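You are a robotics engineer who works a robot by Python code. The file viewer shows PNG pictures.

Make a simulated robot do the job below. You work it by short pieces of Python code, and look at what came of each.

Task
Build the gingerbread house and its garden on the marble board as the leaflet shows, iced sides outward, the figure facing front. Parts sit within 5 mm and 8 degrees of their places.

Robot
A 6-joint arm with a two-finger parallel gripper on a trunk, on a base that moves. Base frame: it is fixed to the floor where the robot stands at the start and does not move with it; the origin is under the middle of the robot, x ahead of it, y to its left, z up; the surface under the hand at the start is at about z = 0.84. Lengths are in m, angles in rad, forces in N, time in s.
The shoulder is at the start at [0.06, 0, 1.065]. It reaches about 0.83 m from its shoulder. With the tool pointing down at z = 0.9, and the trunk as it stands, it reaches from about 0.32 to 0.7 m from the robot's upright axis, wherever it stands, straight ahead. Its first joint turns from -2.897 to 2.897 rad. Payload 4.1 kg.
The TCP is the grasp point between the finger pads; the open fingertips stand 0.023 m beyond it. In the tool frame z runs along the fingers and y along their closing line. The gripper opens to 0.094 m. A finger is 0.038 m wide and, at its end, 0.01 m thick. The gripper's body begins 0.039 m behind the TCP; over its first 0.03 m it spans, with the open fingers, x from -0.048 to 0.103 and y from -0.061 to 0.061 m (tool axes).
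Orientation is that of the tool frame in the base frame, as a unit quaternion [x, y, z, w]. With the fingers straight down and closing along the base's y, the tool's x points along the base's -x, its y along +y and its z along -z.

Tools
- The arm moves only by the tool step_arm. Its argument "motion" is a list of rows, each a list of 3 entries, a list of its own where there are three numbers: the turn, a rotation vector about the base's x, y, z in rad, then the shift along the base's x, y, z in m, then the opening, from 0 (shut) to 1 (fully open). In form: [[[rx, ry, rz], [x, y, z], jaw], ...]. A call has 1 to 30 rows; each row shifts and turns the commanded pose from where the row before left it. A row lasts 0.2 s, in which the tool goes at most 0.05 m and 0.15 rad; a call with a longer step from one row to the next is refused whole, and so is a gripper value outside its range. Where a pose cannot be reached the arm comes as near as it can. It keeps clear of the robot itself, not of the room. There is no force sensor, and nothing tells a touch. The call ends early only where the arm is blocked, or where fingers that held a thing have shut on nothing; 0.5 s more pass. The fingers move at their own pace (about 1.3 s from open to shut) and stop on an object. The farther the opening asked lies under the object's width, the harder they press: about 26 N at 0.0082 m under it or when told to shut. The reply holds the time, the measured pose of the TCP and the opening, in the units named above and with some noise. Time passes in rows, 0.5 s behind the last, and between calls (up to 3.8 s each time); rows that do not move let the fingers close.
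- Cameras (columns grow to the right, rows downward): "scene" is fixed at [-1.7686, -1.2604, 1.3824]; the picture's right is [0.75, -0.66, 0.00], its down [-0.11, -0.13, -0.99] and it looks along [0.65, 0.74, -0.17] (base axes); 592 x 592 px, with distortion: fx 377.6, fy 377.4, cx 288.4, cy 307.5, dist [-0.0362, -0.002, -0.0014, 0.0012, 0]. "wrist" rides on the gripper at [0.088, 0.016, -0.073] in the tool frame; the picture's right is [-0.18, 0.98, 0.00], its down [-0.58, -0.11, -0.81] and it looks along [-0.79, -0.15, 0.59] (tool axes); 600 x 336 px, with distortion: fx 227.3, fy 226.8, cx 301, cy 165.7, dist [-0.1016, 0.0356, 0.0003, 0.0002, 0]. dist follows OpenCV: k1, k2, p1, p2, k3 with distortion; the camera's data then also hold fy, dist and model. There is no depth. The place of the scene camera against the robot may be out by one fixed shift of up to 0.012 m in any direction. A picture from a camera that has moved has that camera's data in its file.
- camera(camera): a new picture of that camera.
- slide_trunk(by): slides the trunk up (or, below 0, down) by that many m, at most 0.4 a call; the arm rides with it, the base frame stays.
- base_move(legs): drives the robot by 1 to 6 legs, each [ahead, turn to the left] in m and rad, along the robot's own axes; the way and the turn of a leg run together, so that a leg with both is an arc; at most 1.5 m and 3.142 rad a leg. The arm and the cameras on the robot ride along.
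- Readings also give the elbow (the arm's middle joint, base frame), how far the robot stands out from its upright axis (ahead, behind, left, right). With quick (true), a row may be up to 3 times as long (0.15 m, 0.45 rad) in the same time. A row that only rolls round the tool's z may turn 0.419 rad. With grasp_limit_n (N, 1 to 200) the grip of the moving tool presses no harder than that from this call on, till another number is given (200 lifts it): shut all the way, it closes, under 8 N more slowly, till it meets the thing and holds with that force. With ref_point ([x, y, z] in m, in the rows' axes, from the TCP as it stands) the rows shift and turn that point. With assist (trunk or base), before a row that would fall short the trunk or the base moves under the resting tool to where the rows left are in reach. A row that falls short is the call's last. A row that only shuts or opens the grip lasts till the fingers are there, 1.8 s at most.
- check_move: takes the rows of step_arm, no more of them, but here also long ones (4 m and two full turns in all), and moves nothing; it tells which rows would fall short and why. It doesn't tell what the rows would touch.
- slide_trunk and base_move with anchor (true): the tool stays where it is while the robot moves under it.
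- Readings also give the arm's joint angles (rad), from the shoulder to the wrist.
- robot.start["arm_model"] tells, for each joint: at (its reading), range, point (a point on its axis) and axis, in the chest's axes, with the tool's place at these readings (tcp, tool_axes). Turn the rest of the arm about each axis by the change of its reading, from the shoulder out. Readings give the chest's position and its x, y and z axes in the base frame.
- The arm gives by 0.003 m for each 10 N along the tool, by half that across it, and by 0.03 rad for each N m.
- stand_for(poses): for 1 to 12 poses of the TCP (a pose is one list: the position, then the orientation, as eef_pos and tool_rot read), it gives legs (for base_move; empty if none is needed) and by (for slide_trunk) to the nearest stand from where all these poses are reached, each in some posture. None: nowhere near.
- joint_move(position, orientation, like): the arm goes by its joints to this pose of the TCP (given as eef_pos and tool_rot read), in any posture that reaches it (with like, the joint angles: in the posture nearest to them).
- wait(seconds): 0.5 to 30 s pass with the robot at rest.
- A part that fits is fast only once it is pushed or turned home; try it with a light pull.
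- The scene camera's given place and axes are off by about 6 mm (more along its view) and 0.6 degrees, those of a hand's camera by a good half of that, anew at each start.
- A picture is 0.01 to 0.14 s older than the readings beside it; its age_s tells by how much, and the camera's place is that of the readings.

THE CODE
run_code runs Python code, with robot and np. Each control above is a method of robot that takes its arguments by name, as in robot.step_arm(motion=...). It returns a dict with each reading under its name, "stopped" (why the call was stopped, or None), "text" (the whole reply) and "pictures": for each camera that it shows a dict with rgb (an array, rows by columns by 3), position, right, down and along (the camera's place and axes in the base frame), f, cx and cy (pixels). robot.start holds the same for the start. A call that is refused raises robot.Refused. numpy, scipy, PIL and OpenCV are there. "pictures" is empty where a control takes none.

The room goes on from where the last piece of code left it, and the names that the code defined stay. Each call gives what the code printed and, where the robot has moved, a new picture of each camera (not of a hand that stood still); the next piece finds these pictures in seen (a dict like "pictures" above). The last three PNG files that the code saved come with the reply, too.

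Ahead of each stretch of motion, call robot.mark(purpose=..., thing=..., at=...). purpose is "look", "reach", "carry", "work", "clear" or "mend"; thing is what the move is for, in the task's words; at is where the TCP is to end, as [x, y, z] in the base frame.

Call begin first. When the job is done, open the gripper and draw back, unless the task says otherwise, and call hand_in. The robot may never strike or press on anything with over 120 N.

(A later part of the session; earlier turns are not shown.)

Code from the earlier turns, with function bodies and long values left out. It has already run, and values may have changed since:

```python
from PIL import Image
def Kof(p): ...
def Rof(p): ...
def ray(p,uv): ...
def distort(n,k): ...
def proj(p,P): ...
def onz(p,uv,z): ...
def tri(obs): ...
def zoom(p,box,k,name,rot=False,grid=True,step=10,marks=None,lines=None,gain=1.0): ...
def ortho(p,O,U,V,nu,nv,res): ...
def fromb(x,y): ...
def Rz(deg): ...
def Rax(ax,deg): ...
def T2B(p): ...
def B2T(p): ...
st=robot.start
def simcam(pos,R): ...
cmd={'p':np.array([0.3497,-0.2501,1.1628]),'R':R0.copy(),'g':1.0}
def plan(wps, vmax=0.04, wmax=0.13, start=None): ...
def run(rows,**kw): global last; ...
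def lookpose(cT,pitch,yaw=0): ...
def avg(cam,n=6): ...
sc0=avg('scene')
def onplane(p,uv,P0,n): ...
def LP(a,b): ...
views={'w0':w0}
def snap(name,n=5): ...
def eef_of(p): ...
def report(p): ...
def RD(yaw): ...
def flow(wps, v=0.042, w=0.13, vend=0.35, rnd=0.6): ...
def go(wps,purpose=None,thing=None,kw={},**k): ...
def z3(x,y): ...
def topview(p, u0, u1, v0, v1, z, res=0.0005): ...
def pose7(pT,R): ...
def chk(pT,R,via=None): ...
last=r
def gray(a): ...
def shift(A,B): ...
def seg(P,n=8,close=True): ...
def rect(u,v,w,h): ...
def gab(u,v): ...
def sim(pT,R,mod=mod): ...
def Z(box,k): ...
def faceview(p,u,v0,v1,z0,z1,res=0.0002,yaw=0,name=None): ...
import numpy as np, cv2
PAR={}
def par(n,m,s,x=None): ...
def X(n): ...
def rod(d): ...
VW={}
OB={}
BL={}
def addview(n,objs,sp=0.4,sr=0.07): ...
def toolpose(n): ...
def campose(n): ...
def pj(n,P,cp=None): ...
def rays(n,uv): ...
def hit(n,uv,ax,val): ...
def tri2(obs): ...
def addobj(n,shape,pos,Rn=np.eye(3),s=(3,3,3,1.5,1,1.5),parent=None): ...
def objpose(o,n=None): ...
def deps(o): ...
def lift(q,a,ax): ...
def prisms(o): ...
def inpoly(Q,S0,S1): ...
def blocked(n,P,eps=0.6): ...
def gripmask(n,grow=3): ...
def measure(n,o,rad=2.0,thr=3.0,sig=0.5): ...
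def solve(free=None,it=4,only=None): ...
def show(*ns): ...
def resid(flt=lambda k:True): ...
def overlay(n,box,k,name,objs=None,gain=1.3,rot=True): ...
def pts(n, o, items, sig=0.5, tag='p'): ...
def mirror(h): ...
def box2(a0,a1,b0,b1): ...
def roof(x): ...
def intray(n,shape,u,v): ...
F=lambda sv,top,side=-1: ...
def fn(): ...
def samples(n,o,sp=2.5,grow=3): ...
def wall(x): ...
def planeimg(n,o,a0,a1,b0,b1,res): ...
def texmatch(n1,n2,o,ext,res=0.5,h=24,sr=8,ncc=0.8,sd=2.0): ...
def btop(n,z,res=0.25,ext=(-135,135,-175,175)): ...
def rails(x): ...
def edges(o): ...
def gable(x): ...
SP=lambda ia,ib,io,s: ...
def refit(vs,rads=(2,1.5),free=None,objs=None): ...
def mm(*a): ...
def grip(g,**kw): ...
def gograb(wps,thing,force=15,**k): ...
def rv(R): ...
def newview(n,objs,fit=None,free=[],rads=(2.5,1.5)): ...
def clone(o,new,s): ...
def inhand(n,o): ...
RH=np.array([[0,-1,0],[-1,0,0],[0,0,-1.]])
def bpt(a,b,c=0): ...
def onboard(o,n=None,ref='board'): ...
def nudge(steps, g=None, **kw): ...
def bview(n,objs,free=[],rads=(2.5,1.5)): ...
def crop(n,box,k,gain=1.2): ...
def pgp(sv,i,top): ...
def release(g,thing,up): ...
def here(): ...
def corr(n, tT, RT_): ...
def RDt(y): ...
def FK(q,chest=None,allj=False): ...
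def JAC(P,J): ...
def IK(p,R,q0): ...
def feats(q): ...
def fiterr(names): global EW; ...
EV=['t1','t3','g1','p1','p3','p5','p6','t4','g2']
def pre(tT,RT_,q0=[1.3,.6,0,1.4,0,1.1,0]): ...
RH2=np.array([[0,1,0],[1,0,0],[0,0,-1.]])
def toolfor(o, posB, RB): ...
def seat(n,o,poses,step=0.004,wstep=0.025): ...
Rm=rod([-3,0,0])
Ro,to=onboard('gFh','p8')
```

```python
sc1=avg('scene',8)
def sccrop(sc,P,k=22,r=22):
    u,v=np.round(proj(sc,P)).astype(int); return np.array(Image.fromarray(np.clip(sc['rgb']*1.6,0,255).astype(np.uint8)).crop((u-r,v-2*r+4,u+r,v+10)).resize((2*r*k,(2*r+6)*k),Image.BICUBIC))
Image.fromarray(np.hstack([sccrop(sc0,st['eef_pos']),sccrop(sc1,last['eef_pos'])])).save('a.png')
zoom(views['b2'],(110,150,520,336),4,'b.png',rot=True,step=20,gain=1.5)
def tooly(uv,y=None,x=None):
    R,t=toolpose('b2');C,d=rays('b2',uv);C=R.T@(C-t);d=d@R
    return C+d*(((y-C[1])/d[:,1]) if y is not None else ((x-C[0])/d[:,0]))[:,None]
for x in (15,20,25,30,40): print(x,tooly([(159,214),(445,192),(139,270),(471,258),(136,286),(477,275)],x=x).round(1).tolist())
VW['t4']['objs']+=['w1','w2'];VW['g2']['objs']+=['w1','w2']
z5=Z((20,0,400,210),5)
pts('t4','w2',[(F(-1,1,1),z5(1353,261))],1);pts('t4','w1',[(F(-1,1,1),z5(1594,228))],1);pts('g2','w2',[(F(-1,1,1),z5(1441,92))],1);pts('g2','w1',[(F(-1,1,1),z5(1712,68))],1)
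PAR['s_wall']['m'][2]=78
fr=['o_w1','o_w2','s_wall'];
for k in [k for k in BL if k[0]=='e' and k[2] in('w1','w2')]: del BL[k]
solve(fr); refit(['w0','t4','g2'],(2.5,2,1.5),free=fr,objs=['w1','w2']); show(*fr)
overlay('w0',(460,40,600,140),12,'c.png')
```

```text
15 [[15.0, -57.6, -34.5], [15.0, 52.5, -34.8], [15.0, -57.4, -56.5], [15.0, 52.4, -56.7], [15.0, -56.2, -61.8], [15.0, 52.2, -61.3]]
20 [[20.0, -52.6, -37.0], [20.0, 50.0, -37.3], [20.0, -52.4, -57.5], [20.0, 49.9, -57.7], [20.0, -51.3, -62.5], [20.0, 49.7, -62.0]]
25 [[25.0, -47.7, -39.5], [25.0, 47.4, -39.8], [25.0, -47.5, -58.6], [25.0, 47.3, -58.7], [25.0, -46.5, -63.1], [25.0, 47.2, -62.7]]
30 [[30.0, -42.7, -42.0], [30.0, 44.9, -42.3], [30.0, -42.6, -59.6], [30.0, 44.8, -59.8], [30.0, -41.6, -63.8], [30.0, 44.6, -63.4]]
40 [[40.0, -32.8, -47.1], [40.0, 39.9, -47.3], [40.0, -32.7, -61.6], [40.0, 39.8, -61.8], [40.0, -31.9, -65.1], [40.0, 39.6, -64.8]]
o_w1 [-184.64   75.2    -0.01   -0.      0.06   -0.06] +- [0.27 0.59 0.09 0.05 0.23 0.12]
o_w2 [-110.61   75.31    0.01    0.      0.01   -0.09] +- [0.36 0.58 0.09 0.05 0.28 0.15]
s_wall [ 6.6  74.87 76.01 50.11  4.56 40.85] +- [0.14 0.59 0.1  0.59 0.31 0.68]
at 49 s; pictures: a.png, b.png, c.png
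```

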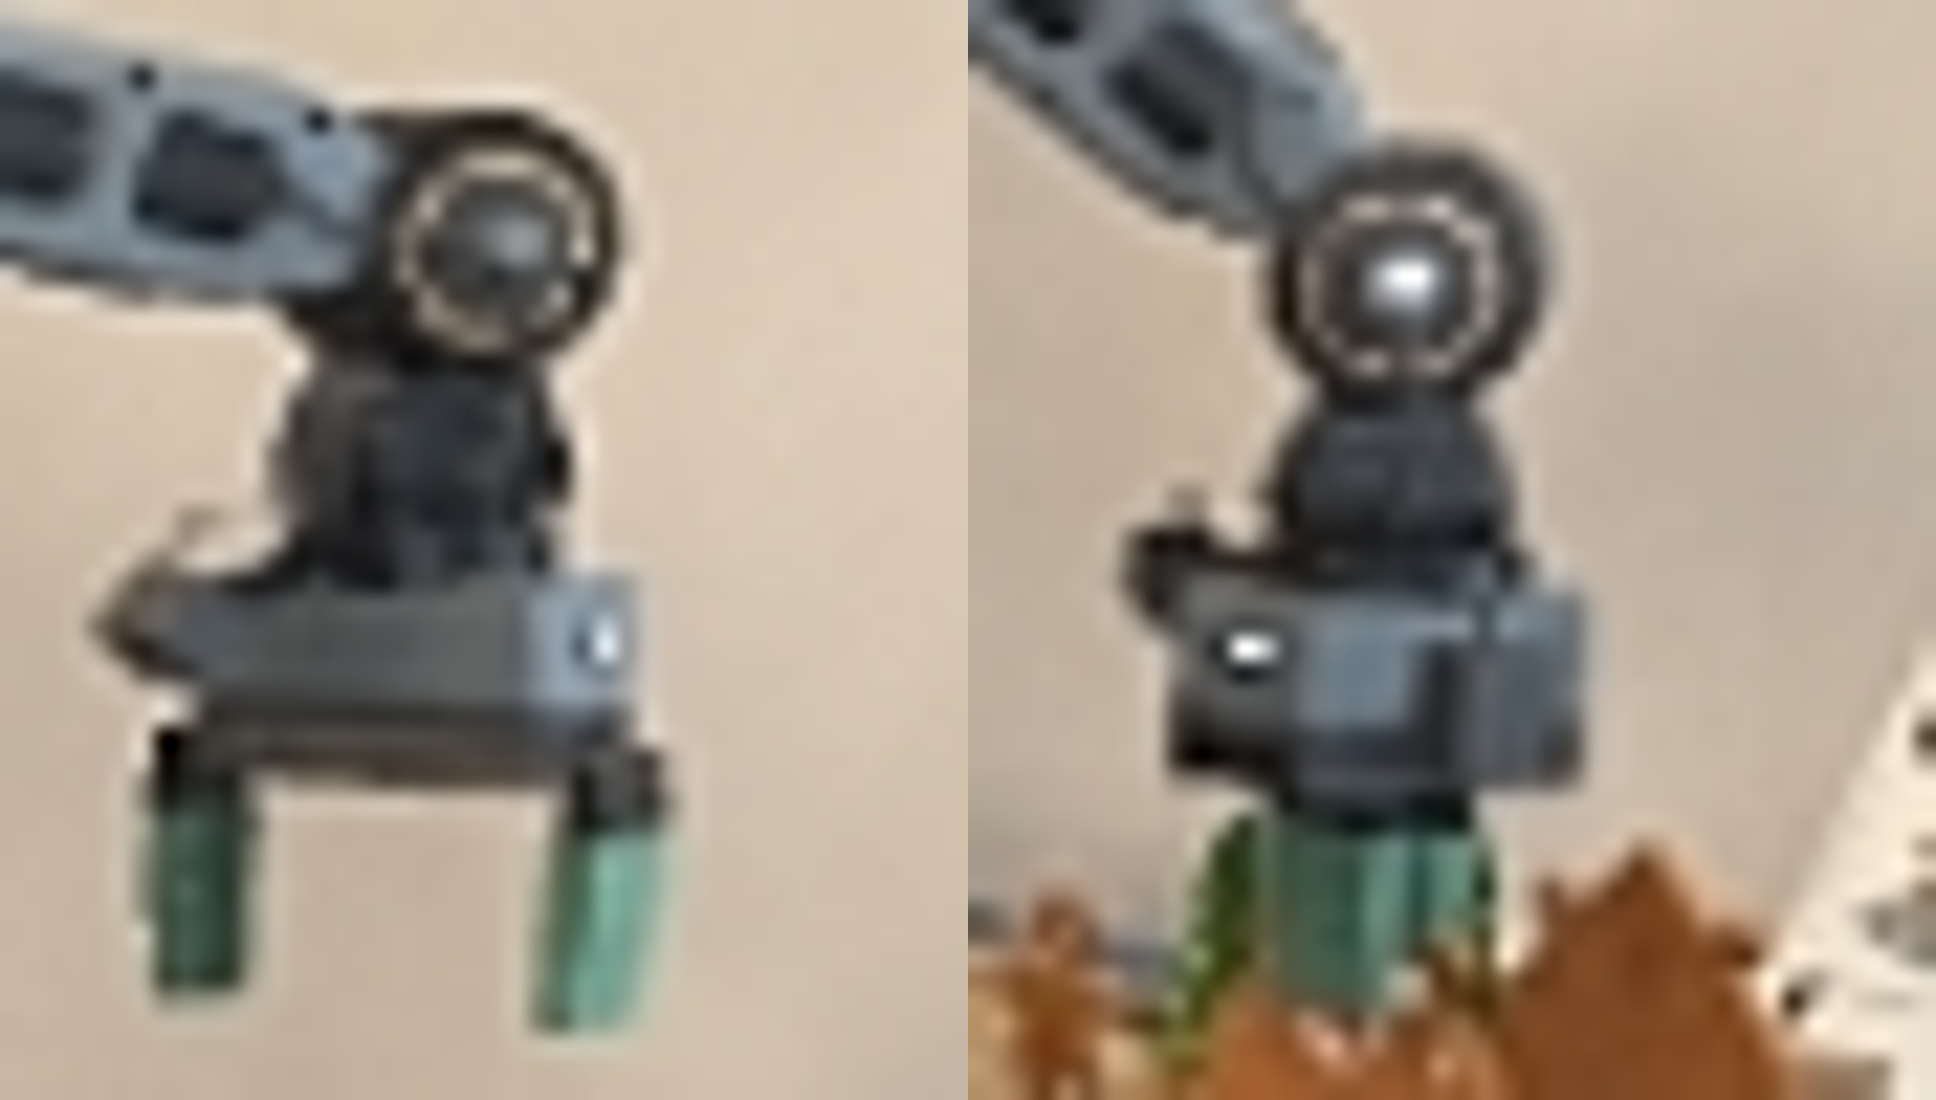

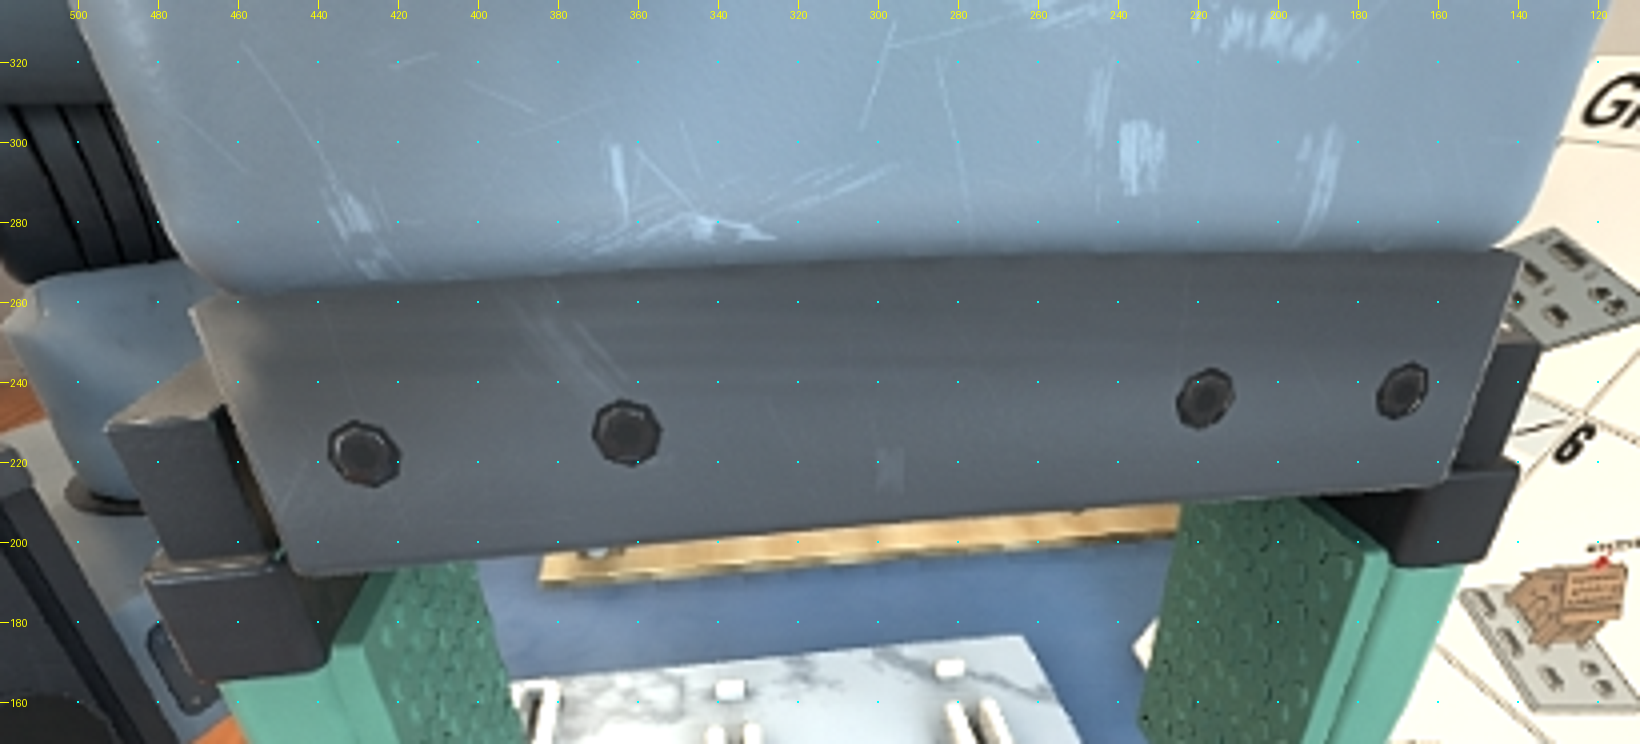

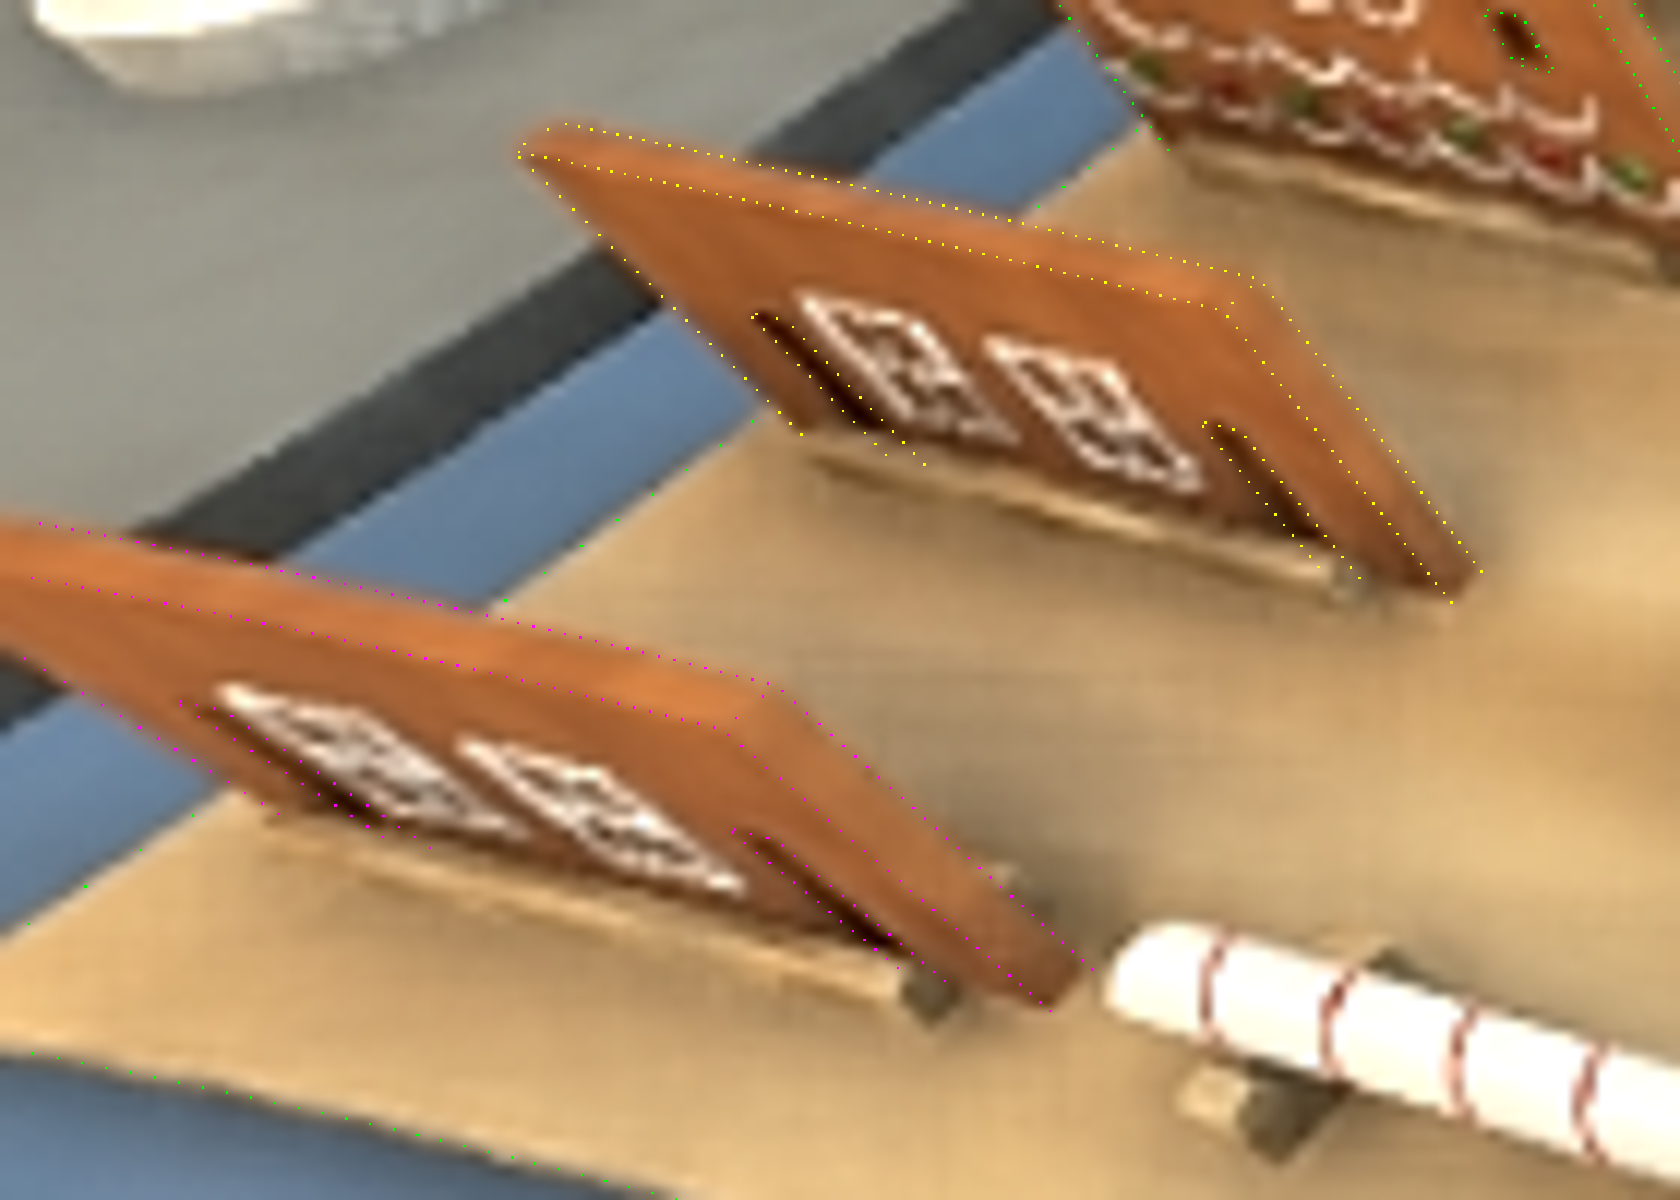

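```python
EV+=['p7','p8']; fiterr(EV)
def gograb(wps,thing,force=15,**k):
    rows=flow(wps,**k); t=robot.check_move(motion=rows[:30])['text']; assert 'every row is in reach' in t,t
    robot.mark(purpose='reach',thing=thing,at=T2B(wps[-1][0]).round(4).tolist()); print(len(rows),'rows')
    return run(rows+[[[0,0,0],[0,0,0],0]],grasp_limit_n=force)
release(0.33,'front gable wall',(0,0,60))
R,t=objpose('w2'); print(t,rv(R))
p,R=pre(t+[0,5,79],RDt(-90))
h=here()
r=gograb([(mm(h+[0,0,65]),None,0.33),(mm(h+[0,60,72]),None,0.33),(p+[0,-.03,0.085],R,0.33),(p+[0,0,0.05],R,0.33),(p,R,0.33,0.025)],'side wall')
```

```text
t 50.2 T pos [ 0.5072 -0.0891  0.973 ] err mm [ 1.1 -0.6 -0.4] rot err deg [0.07 0.2  0.51] grip 0.0307 stopped None
[511.4079 372.0468 847.5723] [ 0.0004  0.0061 -0.0083]
17 rows
t 56.5 T pos [0.5116 0.3776 0.9263] err mm [ 1.3  1.3 -1.2] rot err deg [0.01 0.11 0.3 ] grip 0.0065 stopped None
at 57 s; pictures: scene, wrist
```

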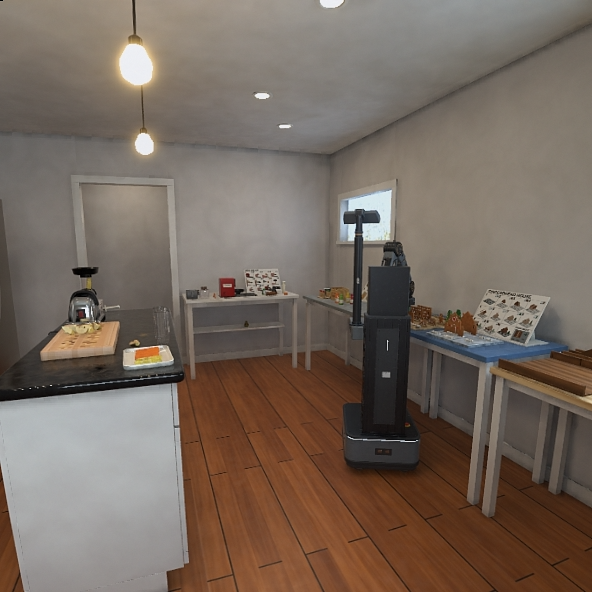

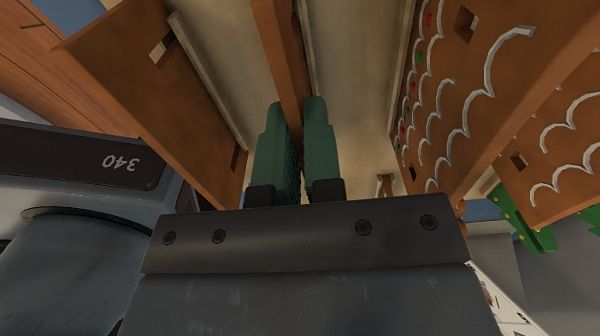

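```python
clone('w2','w2b',(.7,.2,.1,.03,.7,.7))
newview('g3',['tray','w2b','w1','r2','r1'],free=['o_w2b'])
refit(['g3','w0','t4','g2'],(1.5,),free=['v_g3','o_w1','o_w2','s_wall','o_w2b'],objs=['w1','w2','w2b']); show('o_w1','o_w2','s_wall')
Rh,th=inhand('g3','w2b'); print(rv(Rh@RH2.T),th, inhand('g3','w2')[1])
overlay('g3',(60,0,560,210),4,'a.png')
```

```text
g3 tool [511.04 377.52 926.9 ] vs cmd [ 0.78  1.2  -0.61] [0.14 0.2  0.26]
v_g3 [ 0.23 -0.12  0.39  0.06  0.02  0.02] +- [0.05 0.03 0.04 0.04 0.03 0.02]
o_w2b [-110.42   75.3     0.02    0.     -0.43   -0.29] +- [0.22 0.19 0.1  0.03 0.11 0.21]
g3/tray 10 0.17; g3/w2b 84 0.16; g3/w1 312 0.14; g3/r2 83 0.16; g3/r1 160 0.13
o_w1 [-184.45   75.17   -0.01   -0.     -0.11   -0.04] +- [0.16 0.1  0.09 0.04 0.14 0.08]
o_w2 [-110.59   75.28    0.01    0.     -0.01   -0.09] +- [0.29 0.27 0.09 0.05 0.25 0.11]
s_wall [ 6.66 74.83 76.01 50.01  4.41 41.23] +- [0.06 0.09 0.1  0.1  0.06 0.25]
[-0.376  -0.0507  0.0226] [-5.461   0.49   79.3485] [-5.5232  0.4037 79.3493]
at 57 s; pictures: a.png
```

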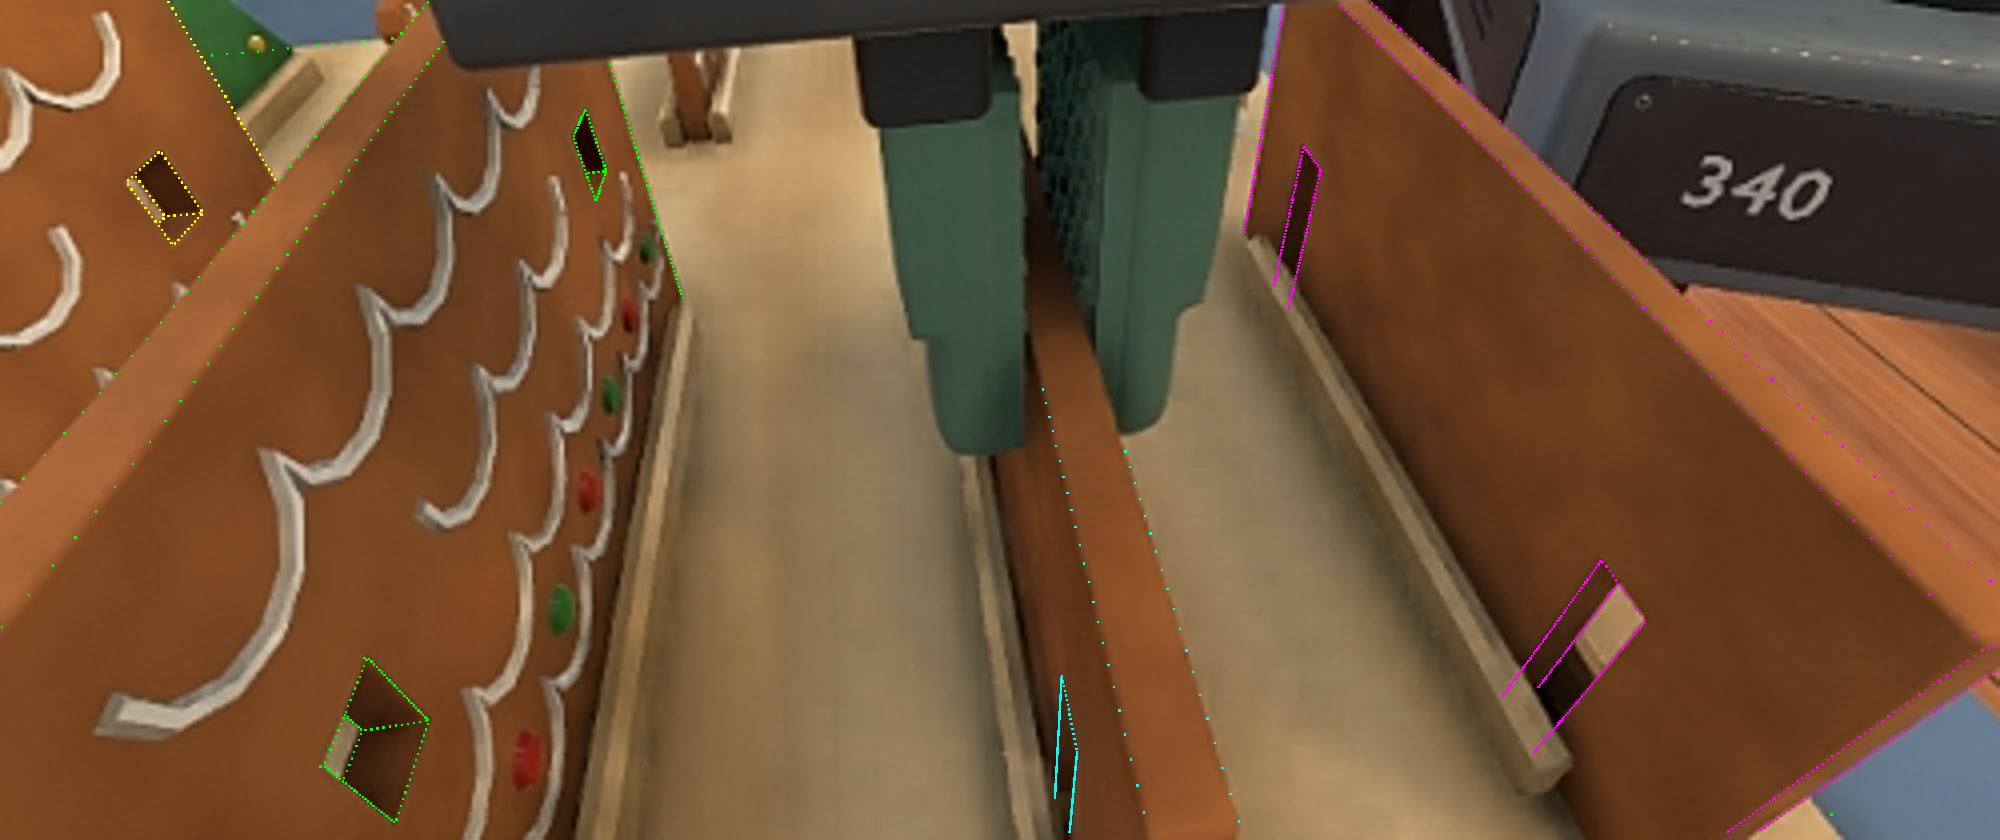

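```python
def hold(name,n,o,Rn,s=(.2,.3,.2,.2,.1,.3)):
    Rh,th=inhand(n,o); addobj(name,OB[o]['shape'],th,Rn=Rn,s=s,parent='tool'); X('o_'+name)[3:]=PAR['o_'+name]['m'][3:]=rv(Rh@Rn.T)
hold('w2h','g3','w2b',RH2); EV+=['g3']; fiterr(EV)
p,R=pre(*toolfor('w2h',[34.8,5.6,54],Rz(90)))
h=here()
r=go([(mm(h+[0,0,30]),None,0,0.03),(mm(h+[0,-25,115]),None,0),(mm(545,30,1098),R,0),(p+[0,0,0.11],R,0),(p+[0,0,0.05],R,0,0.03),(p,R,0,0.02)],'carry','side wall')
```

```text
26 rows
t 62.1 T pos [ 0.5518 -0.1427  0.9883] err mm [-0.4  0.2 -0.6] rot err deg [-0.15 -0.2   0.44] grip 0.0064 stopped None
at 62 s; pictures: scene, wrist
```

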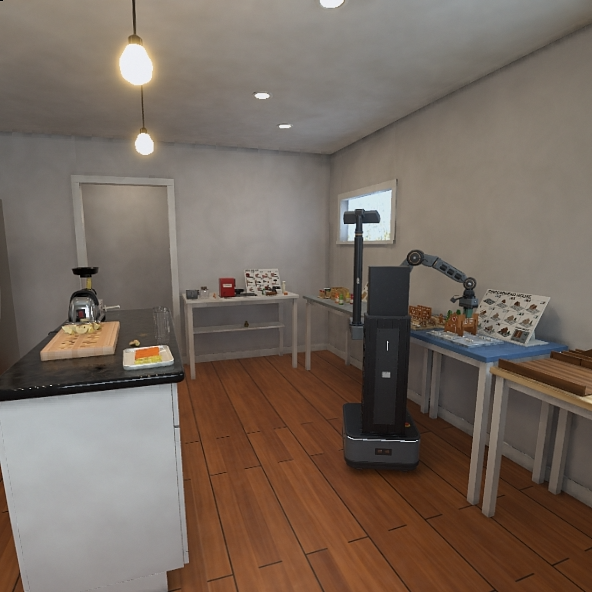

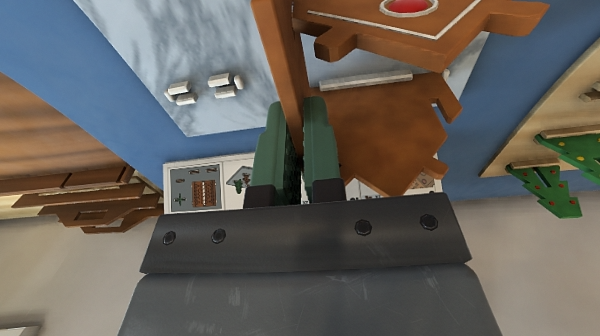

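```python
addobj('Fr','gable',[-15.1,60.9,0.3],s=(.7,.7,.5,.3,1.5,.7),parent='board')
bview('p9',['board','rails','w2h','B','Fr'],free=['o_Fr'])
refit(['p7','p8','p9'],(1.5,),free=['o_Fr','o_B','o_w2h','v_p9','v_p7','v_p8'],objs=['B','Fr','w2h','board']); show('o_B','o_Fr','o_w2h')
Ro,to=onboard('w2h','p9'); print(to,rv(Ro@Rz(-90)))
overlay('p9',(160,0,560,210),5,'a.png')
```

```text
p9 tool [ 551.77 -142.29  989.31] vs cmd [-0.46  0.58  0.44] [-0.2  -0.17  0.31]
v_p9 [ 0.32  0.27  1.09 -0.04  0.01 -0.05] +- [0.13 0.14 0.1  0.03 0.05 0.03]
o_Fr [-15.46  60.55   1.14  -0.07  -0.13  -0.18] +- [0.28 0.21 0.16 0.1  0.14 0.07]
l1/p9/leaf 48 0.05; p9/board 95 0.26; p9/w2h 82 0.34; p9/B 107 0.19; p9/Fr 239 0.23
o_B [84.35 60.49  0.19  0.03  0.12  0.1 ] +- [0.15 0.15 0.11 0.05 0.07 0.06]
o_Fr [-15.2   60.59   0.77   0.1   -0.22  -0.05] +- [0.31 0.22 0.18 0.1  0.14 0.07]
o_w2h [-5.49  0.32 79.36 -0.32 -0.05  0.17] +- [0.18 0.11 0.19 0.1  0.1  0.14]
[34.2795  5.7132 54.475 ] [-0.115  -0.3352 -0.1044]
at 62 s; pictures: a.png
```

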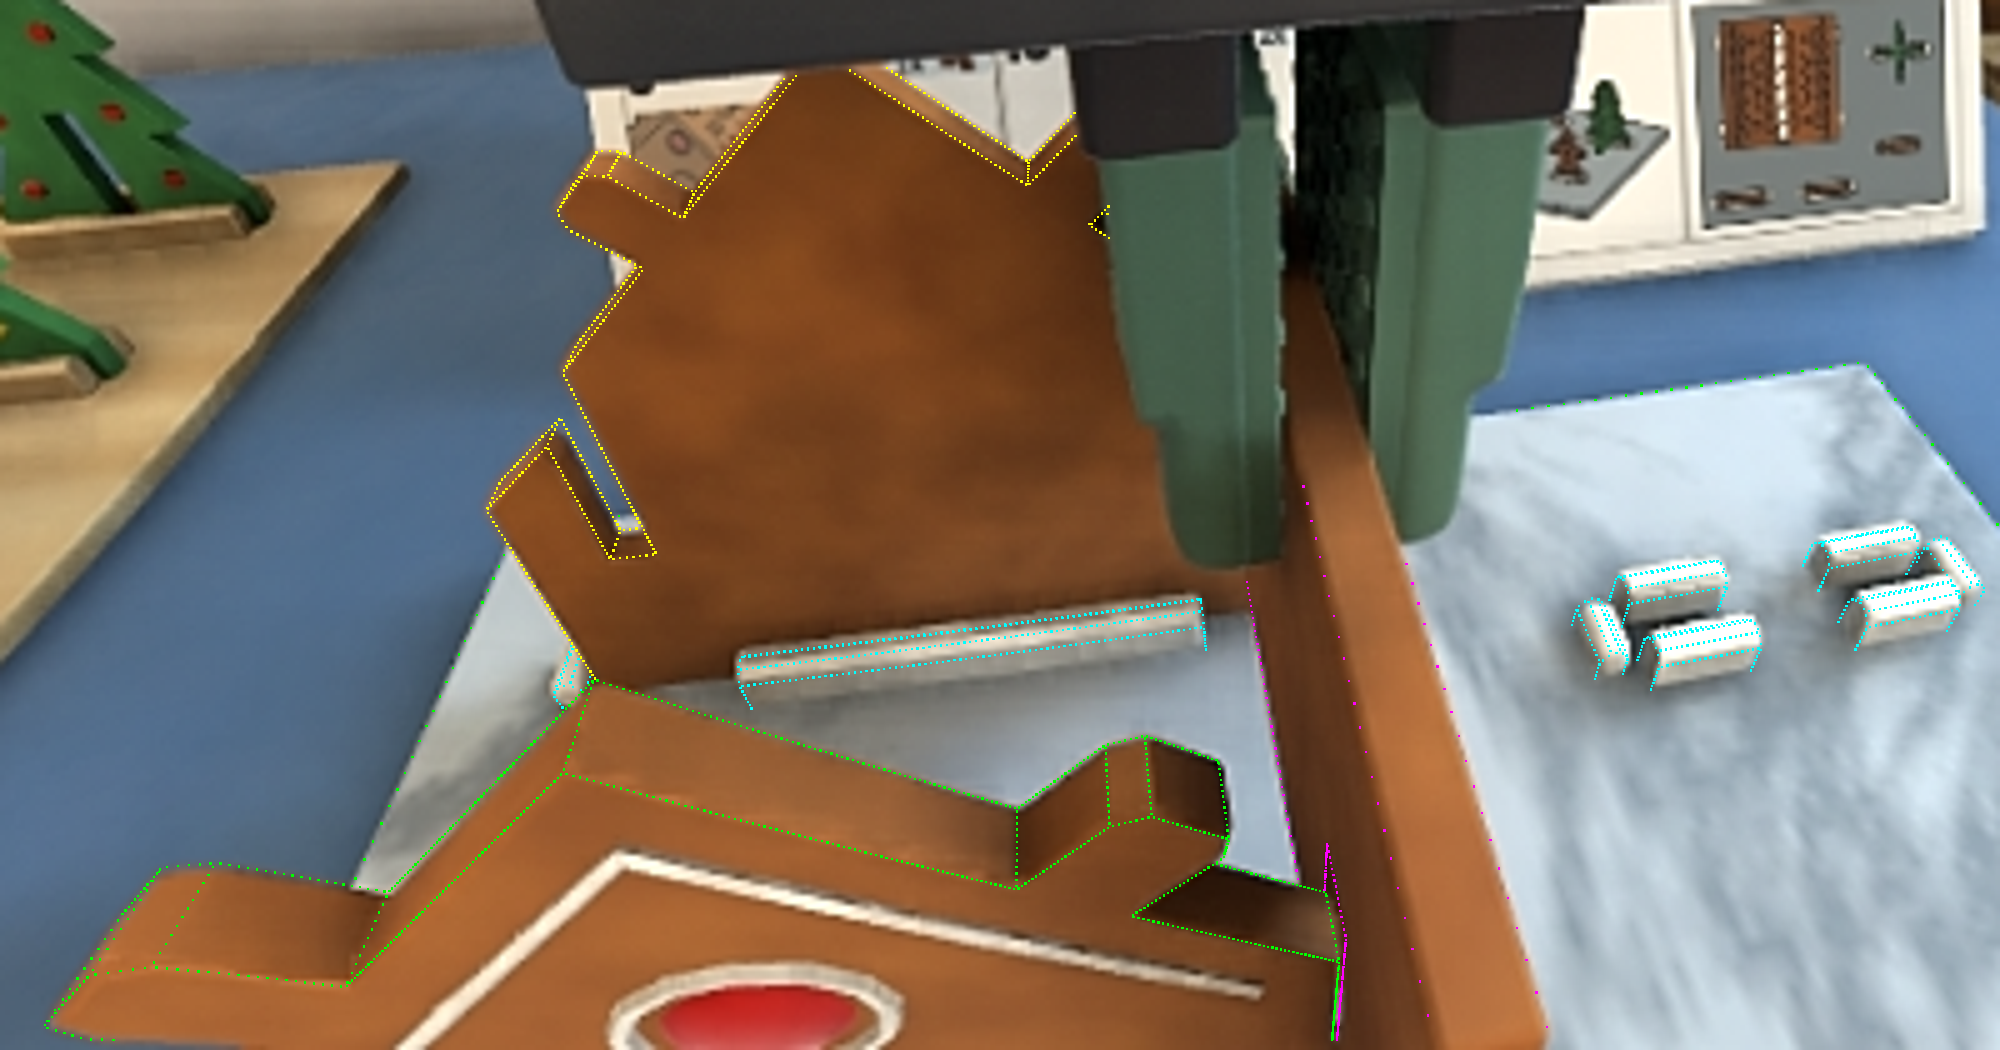

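```python
def zerr(n):
    e0=toolpose(n)[1]-B2T(views[n]['cp'])*1e3; return B2T(np.array(last['eef_pos'])-cmd['p'])*1e3-e0
robot.mark(purpose='carry',thing='side wall',at=T2B(mm(toolfor('w2h',[34.6,5.3,0],Rz(90))[0])).round(4).tolist())
r=seat('p9','w2h',[([34.6,5.3,50],Rz(90)),([34.6,5.3,35.5],Rz(90))],step=0.005)
e=zerr('p9'); print(e)
if e[2]<2.3:
    r=seat('p9','w2h',[([34.6,5.3,22],Rz(90)),([34.6,5.3,6],Rz(90)),([34.6,5.3,0.6],Rz(90))],step=0.008); print(zerr('p9'))
```

```text
t 63.3 T pos [ 0.5528 -0.1434  0.9697] err mm [-0.3  0.1 -0.2] rot err deg [-0.02 -0.01  0.11] grip 0.0064 stopped None
[ 0.1785 -0.3784 -0.648 ]
t 64.6 T pos [ 0.5539 -0.1443  0.9352] err mm [ 0.9 -0.9  0.2] rot err deg [-0.04  0.1   0.34] grip 0.0064 stopped None
[ 1.3243 -1.3095 -0.248 ]
at 65 s; pictures: scene, wrist
```

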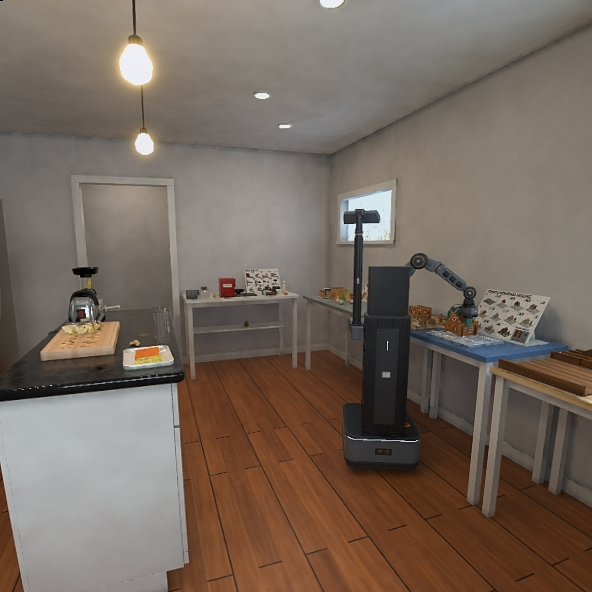

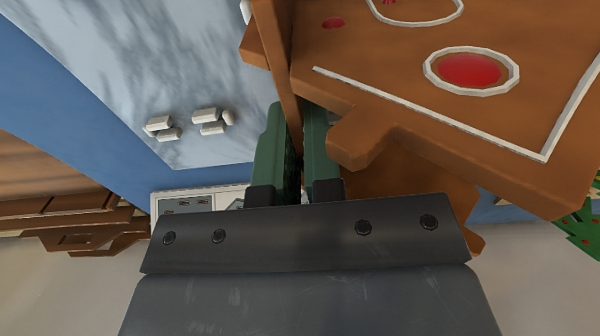

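```python
bview('p10',['board','rails','w2h','B','Fr'])
Ro,to=onboard('w2h','p10'); print(to,rv(Ro@Rz(-90)))
overlay('p10',(160,0,560,210),5,'a.png')
```

```text
p10 tool [ 553.3  -143.63  935.57] vs cmd [ 0.29 -0.18  0.55] [-0.2   0.03  0.24]
v_p10 [ 0.05 -0.21  0.22 -0.09 -0.04  0.01] +- [0.04 0.03 0.04 0.02 0.03 0.03]
p10/board 75 0.18; p10/w2h 42 0.23; p10/B 31 0.15; p10/Fr 337 0.33
[35.0479  4.6535  0.7079] [-0.0134  0.203  -0.08  ]
at 65 s; pictures: a.png
```

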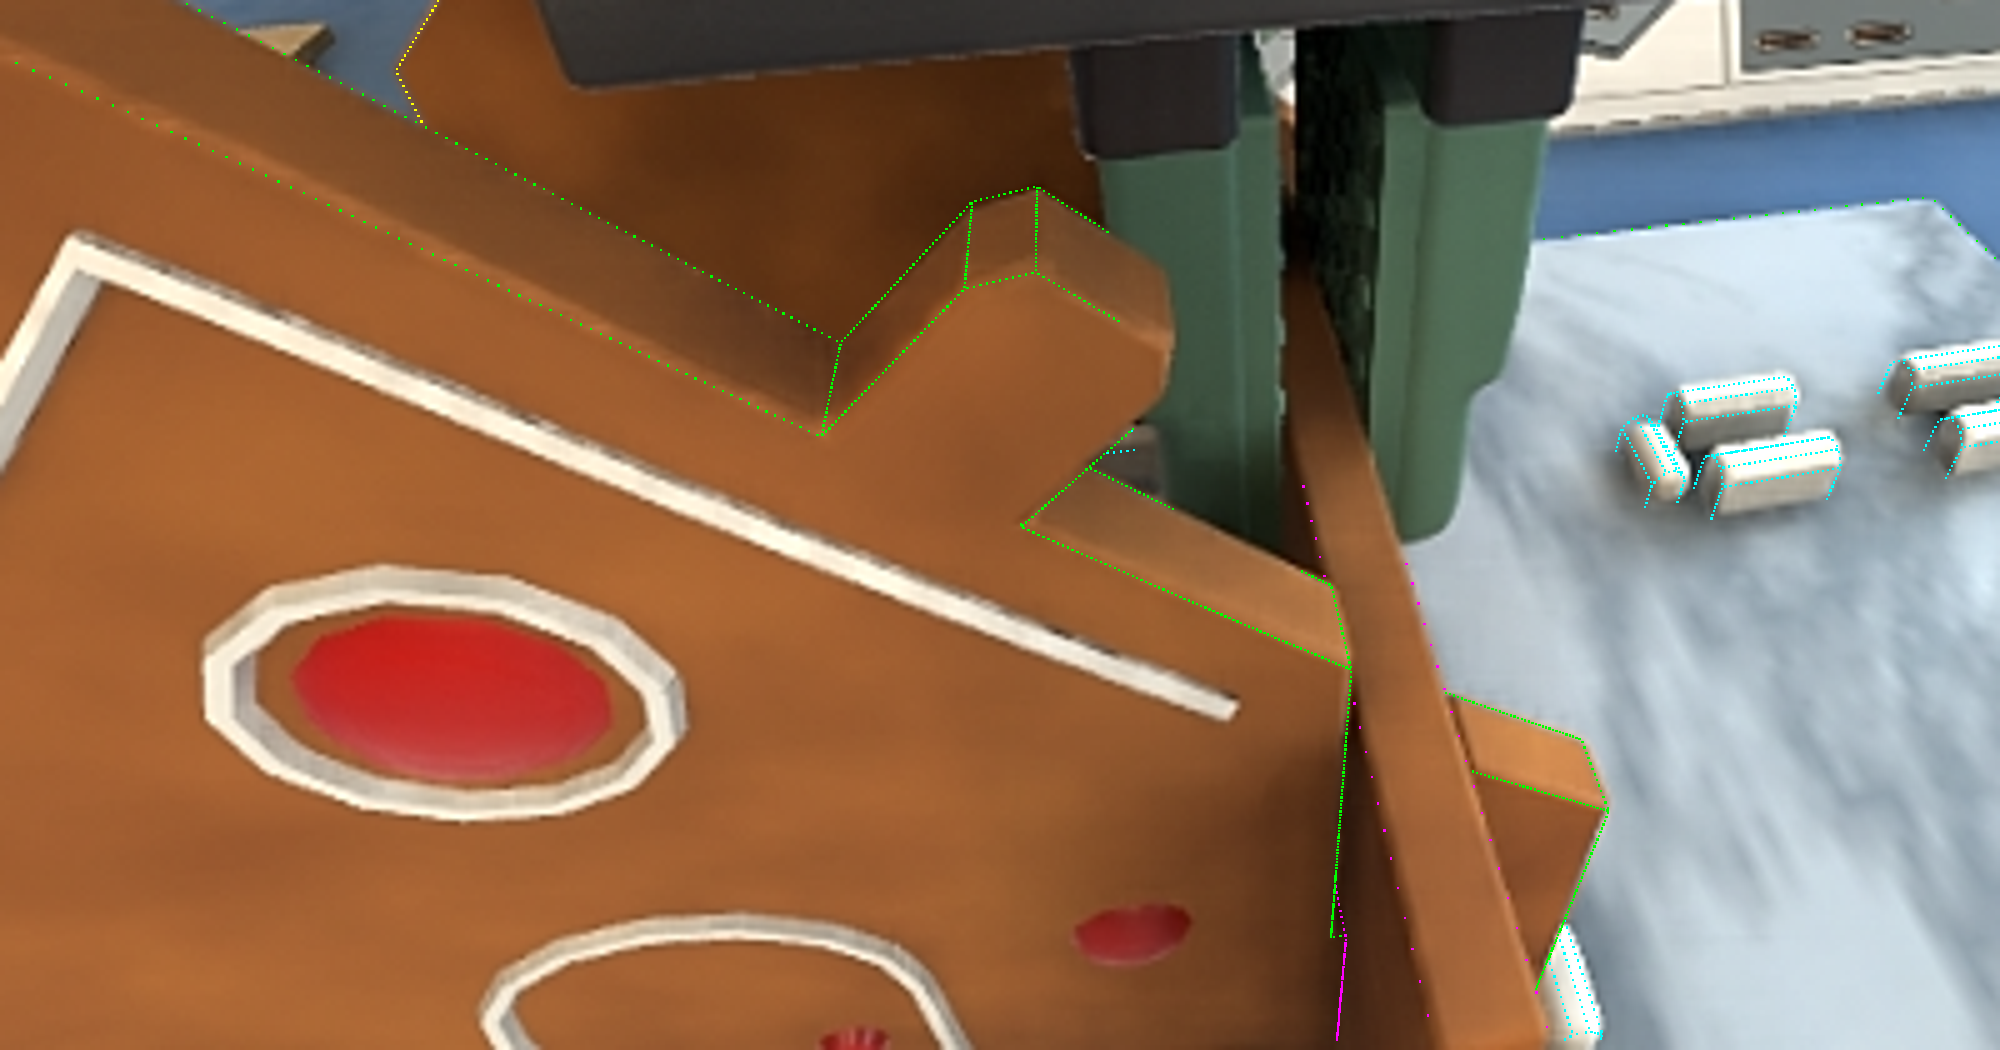

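```python
BL.pop(('e','p10','w2h')); EV+=['p9','p10']; fiterr(EV)
addobj('WR','wall',[35,4.9,0.3],Rn=Rz(90),s=(.7,.7,.5,.7,.3,.5),parent='board')
release(0.3,'side wall',(0,0,95))
R,t=objpose('w1'); print(t,rv(R))
p,R=pre(t+[0,-5,79],RDt(90))
h=here()
r=gograb([(mm(h+[0,0,100]),None,0.3),(mm(h+[-15,80,115]),None,0.3),(p+[0.01,-.03,0.085],R,0.3),(p+[0,0,0.05],R,0.3),(p,R,0.3,0.025)],'side wall')
```

```text
t 65.6 T pos [ 0.5539 -0.1442  0.935 ] err mm [ 0.8 -0.8 -0. ] rot err deg [-0.04  0.1   0.34] grip 0.0287 stopped None
[437.5635 371.7934 847.5553] [-0.0012 -0.1141  0.0494]
21 rows
t 72.0 T pos [0.4388 0.3657 0.9303] err mm [ 0.8 -1.6  2.8] rot err deg [0.13 0.07 0.46] grip 0.0064 stopped None
at 72 s; pictures: scene, wrist
```

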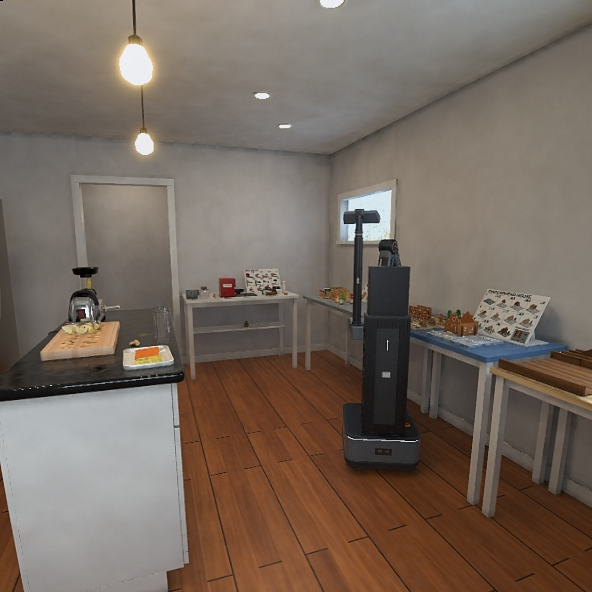

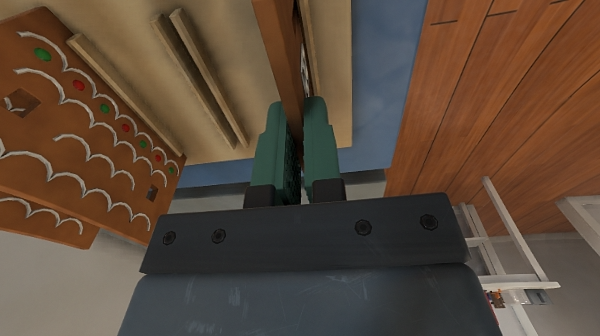

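```python
clone('w1','w1b',(.7,.2,.1,.03,.7,.7))
newview('g4',['tray','w1b','r2','r1'],free=['o_w1b'])
Rh,th=inhand('g4','w1b'); print(rv(Rh@RH.T),th, inhand('g4','w1')[1])
overlay('g4',(0,0,500,210),4,'a.png')
```

```text
g4 tool [438.47 366.19 929.72] vs cmd [ 0.37 -1.17  2.21] [0.1  0.01 0.39]
v_g4 [-0.17  0.38 -0.25  0.    0.   -0.03] +- [0.11 0.12 0.12 0.04 0.04 0.05]
o_w1b [-184.65   75.18   -0.     -0.      1.07   -0.3 ] +- [0.26 0.19 0.1  0.03 0.13 0.26]
g4/tray 49 0.19; g4/w1b 74 0.14; g4/r2 25 0.14; g4/r1 191 0.18
[-1.0043  0.1926  0.317 ] [-5.3486  0.9977 82.1774] [-5.3324  0.7928 82.1819]
at 72 s; pictures: a.png
```

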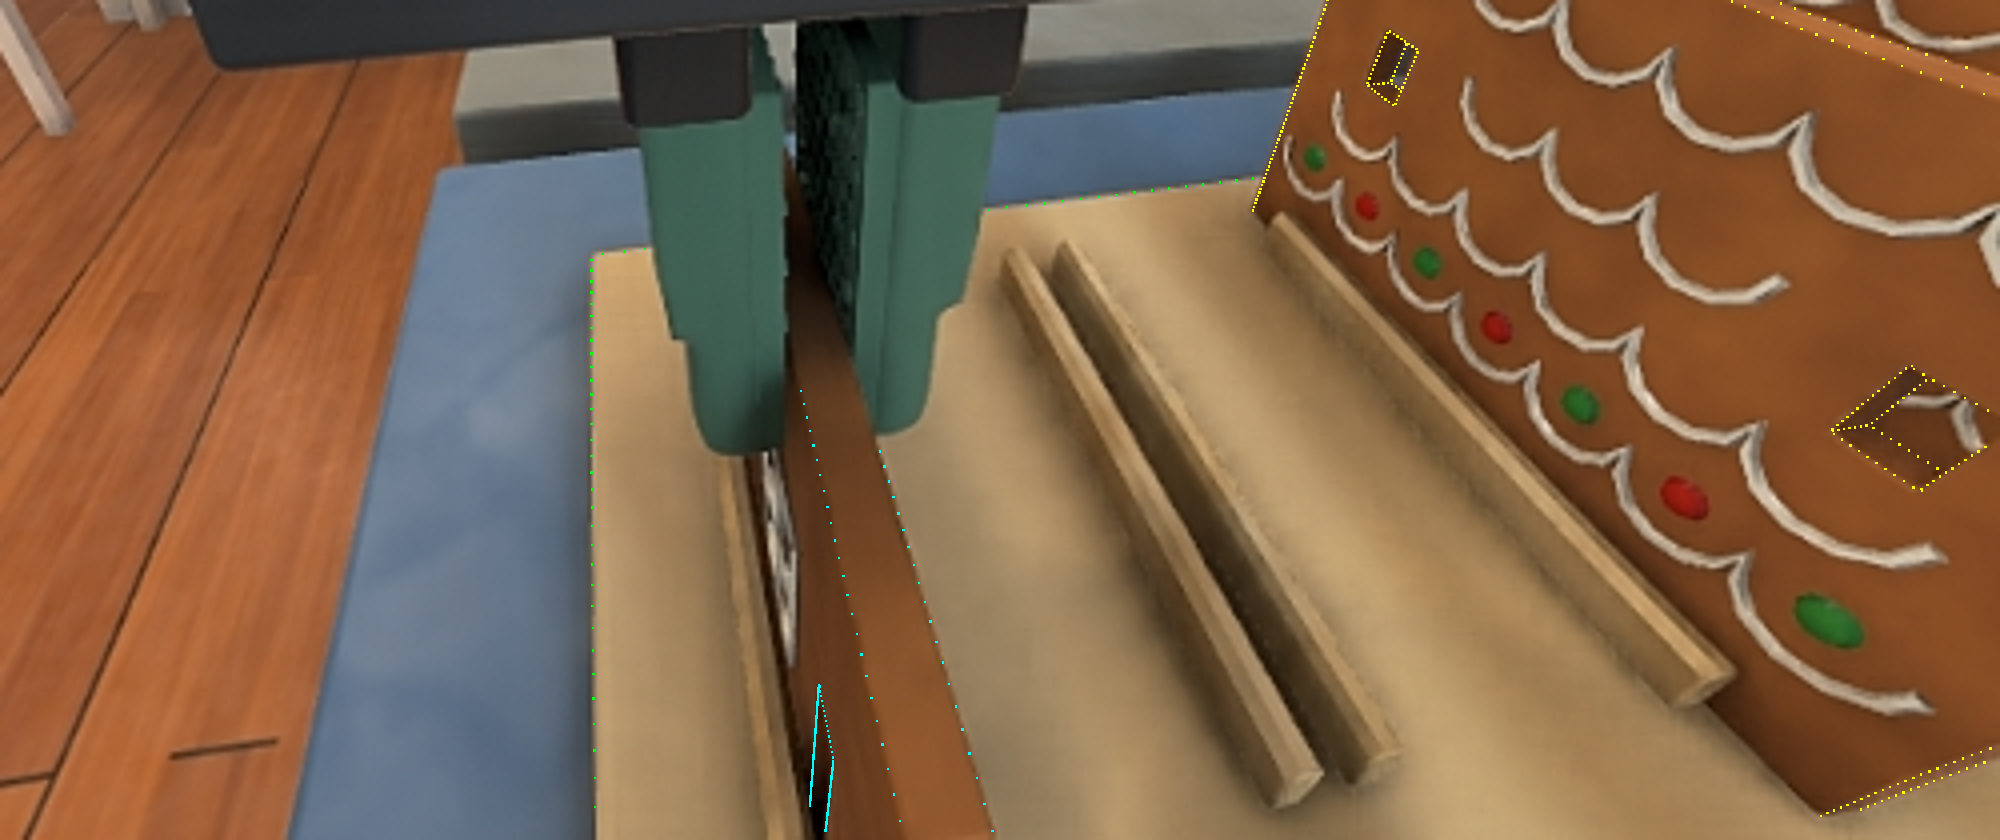

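```python
hold('w1h','g4','w1b',RH,s=(.2,.6,.2,.6,.1,.3)); 
for k in 'xm': PAR['o_w1h'][k][1]=0.5; PAR['o_w1h'][k][3]=-0.4
EV+=['g4']; fiterr(EV)
p,R=pre(*toolfor('w1h',[34.7,115.9,54],Rz(-90)))
h=here()
r=go([(mm(h+[0,0,30]),None,0,0.03),(mm(h+[15,-25,115]),None,0),(p+[0,0.05,0.085],R,0),(p+[0,0.002,0.06],R,0,0.03),(p,R,0,0.02)],'carry','side wall')
```

```text
22 rows
t 76.9 T pos [ 0.554  -0.0324  0.993 ] err mm [1.9 0.3 1.4] rot err deg [-0.18 -0.27  0.26] grip 0.006 stopped None
at 77 s; pictures: scene, wrist
```

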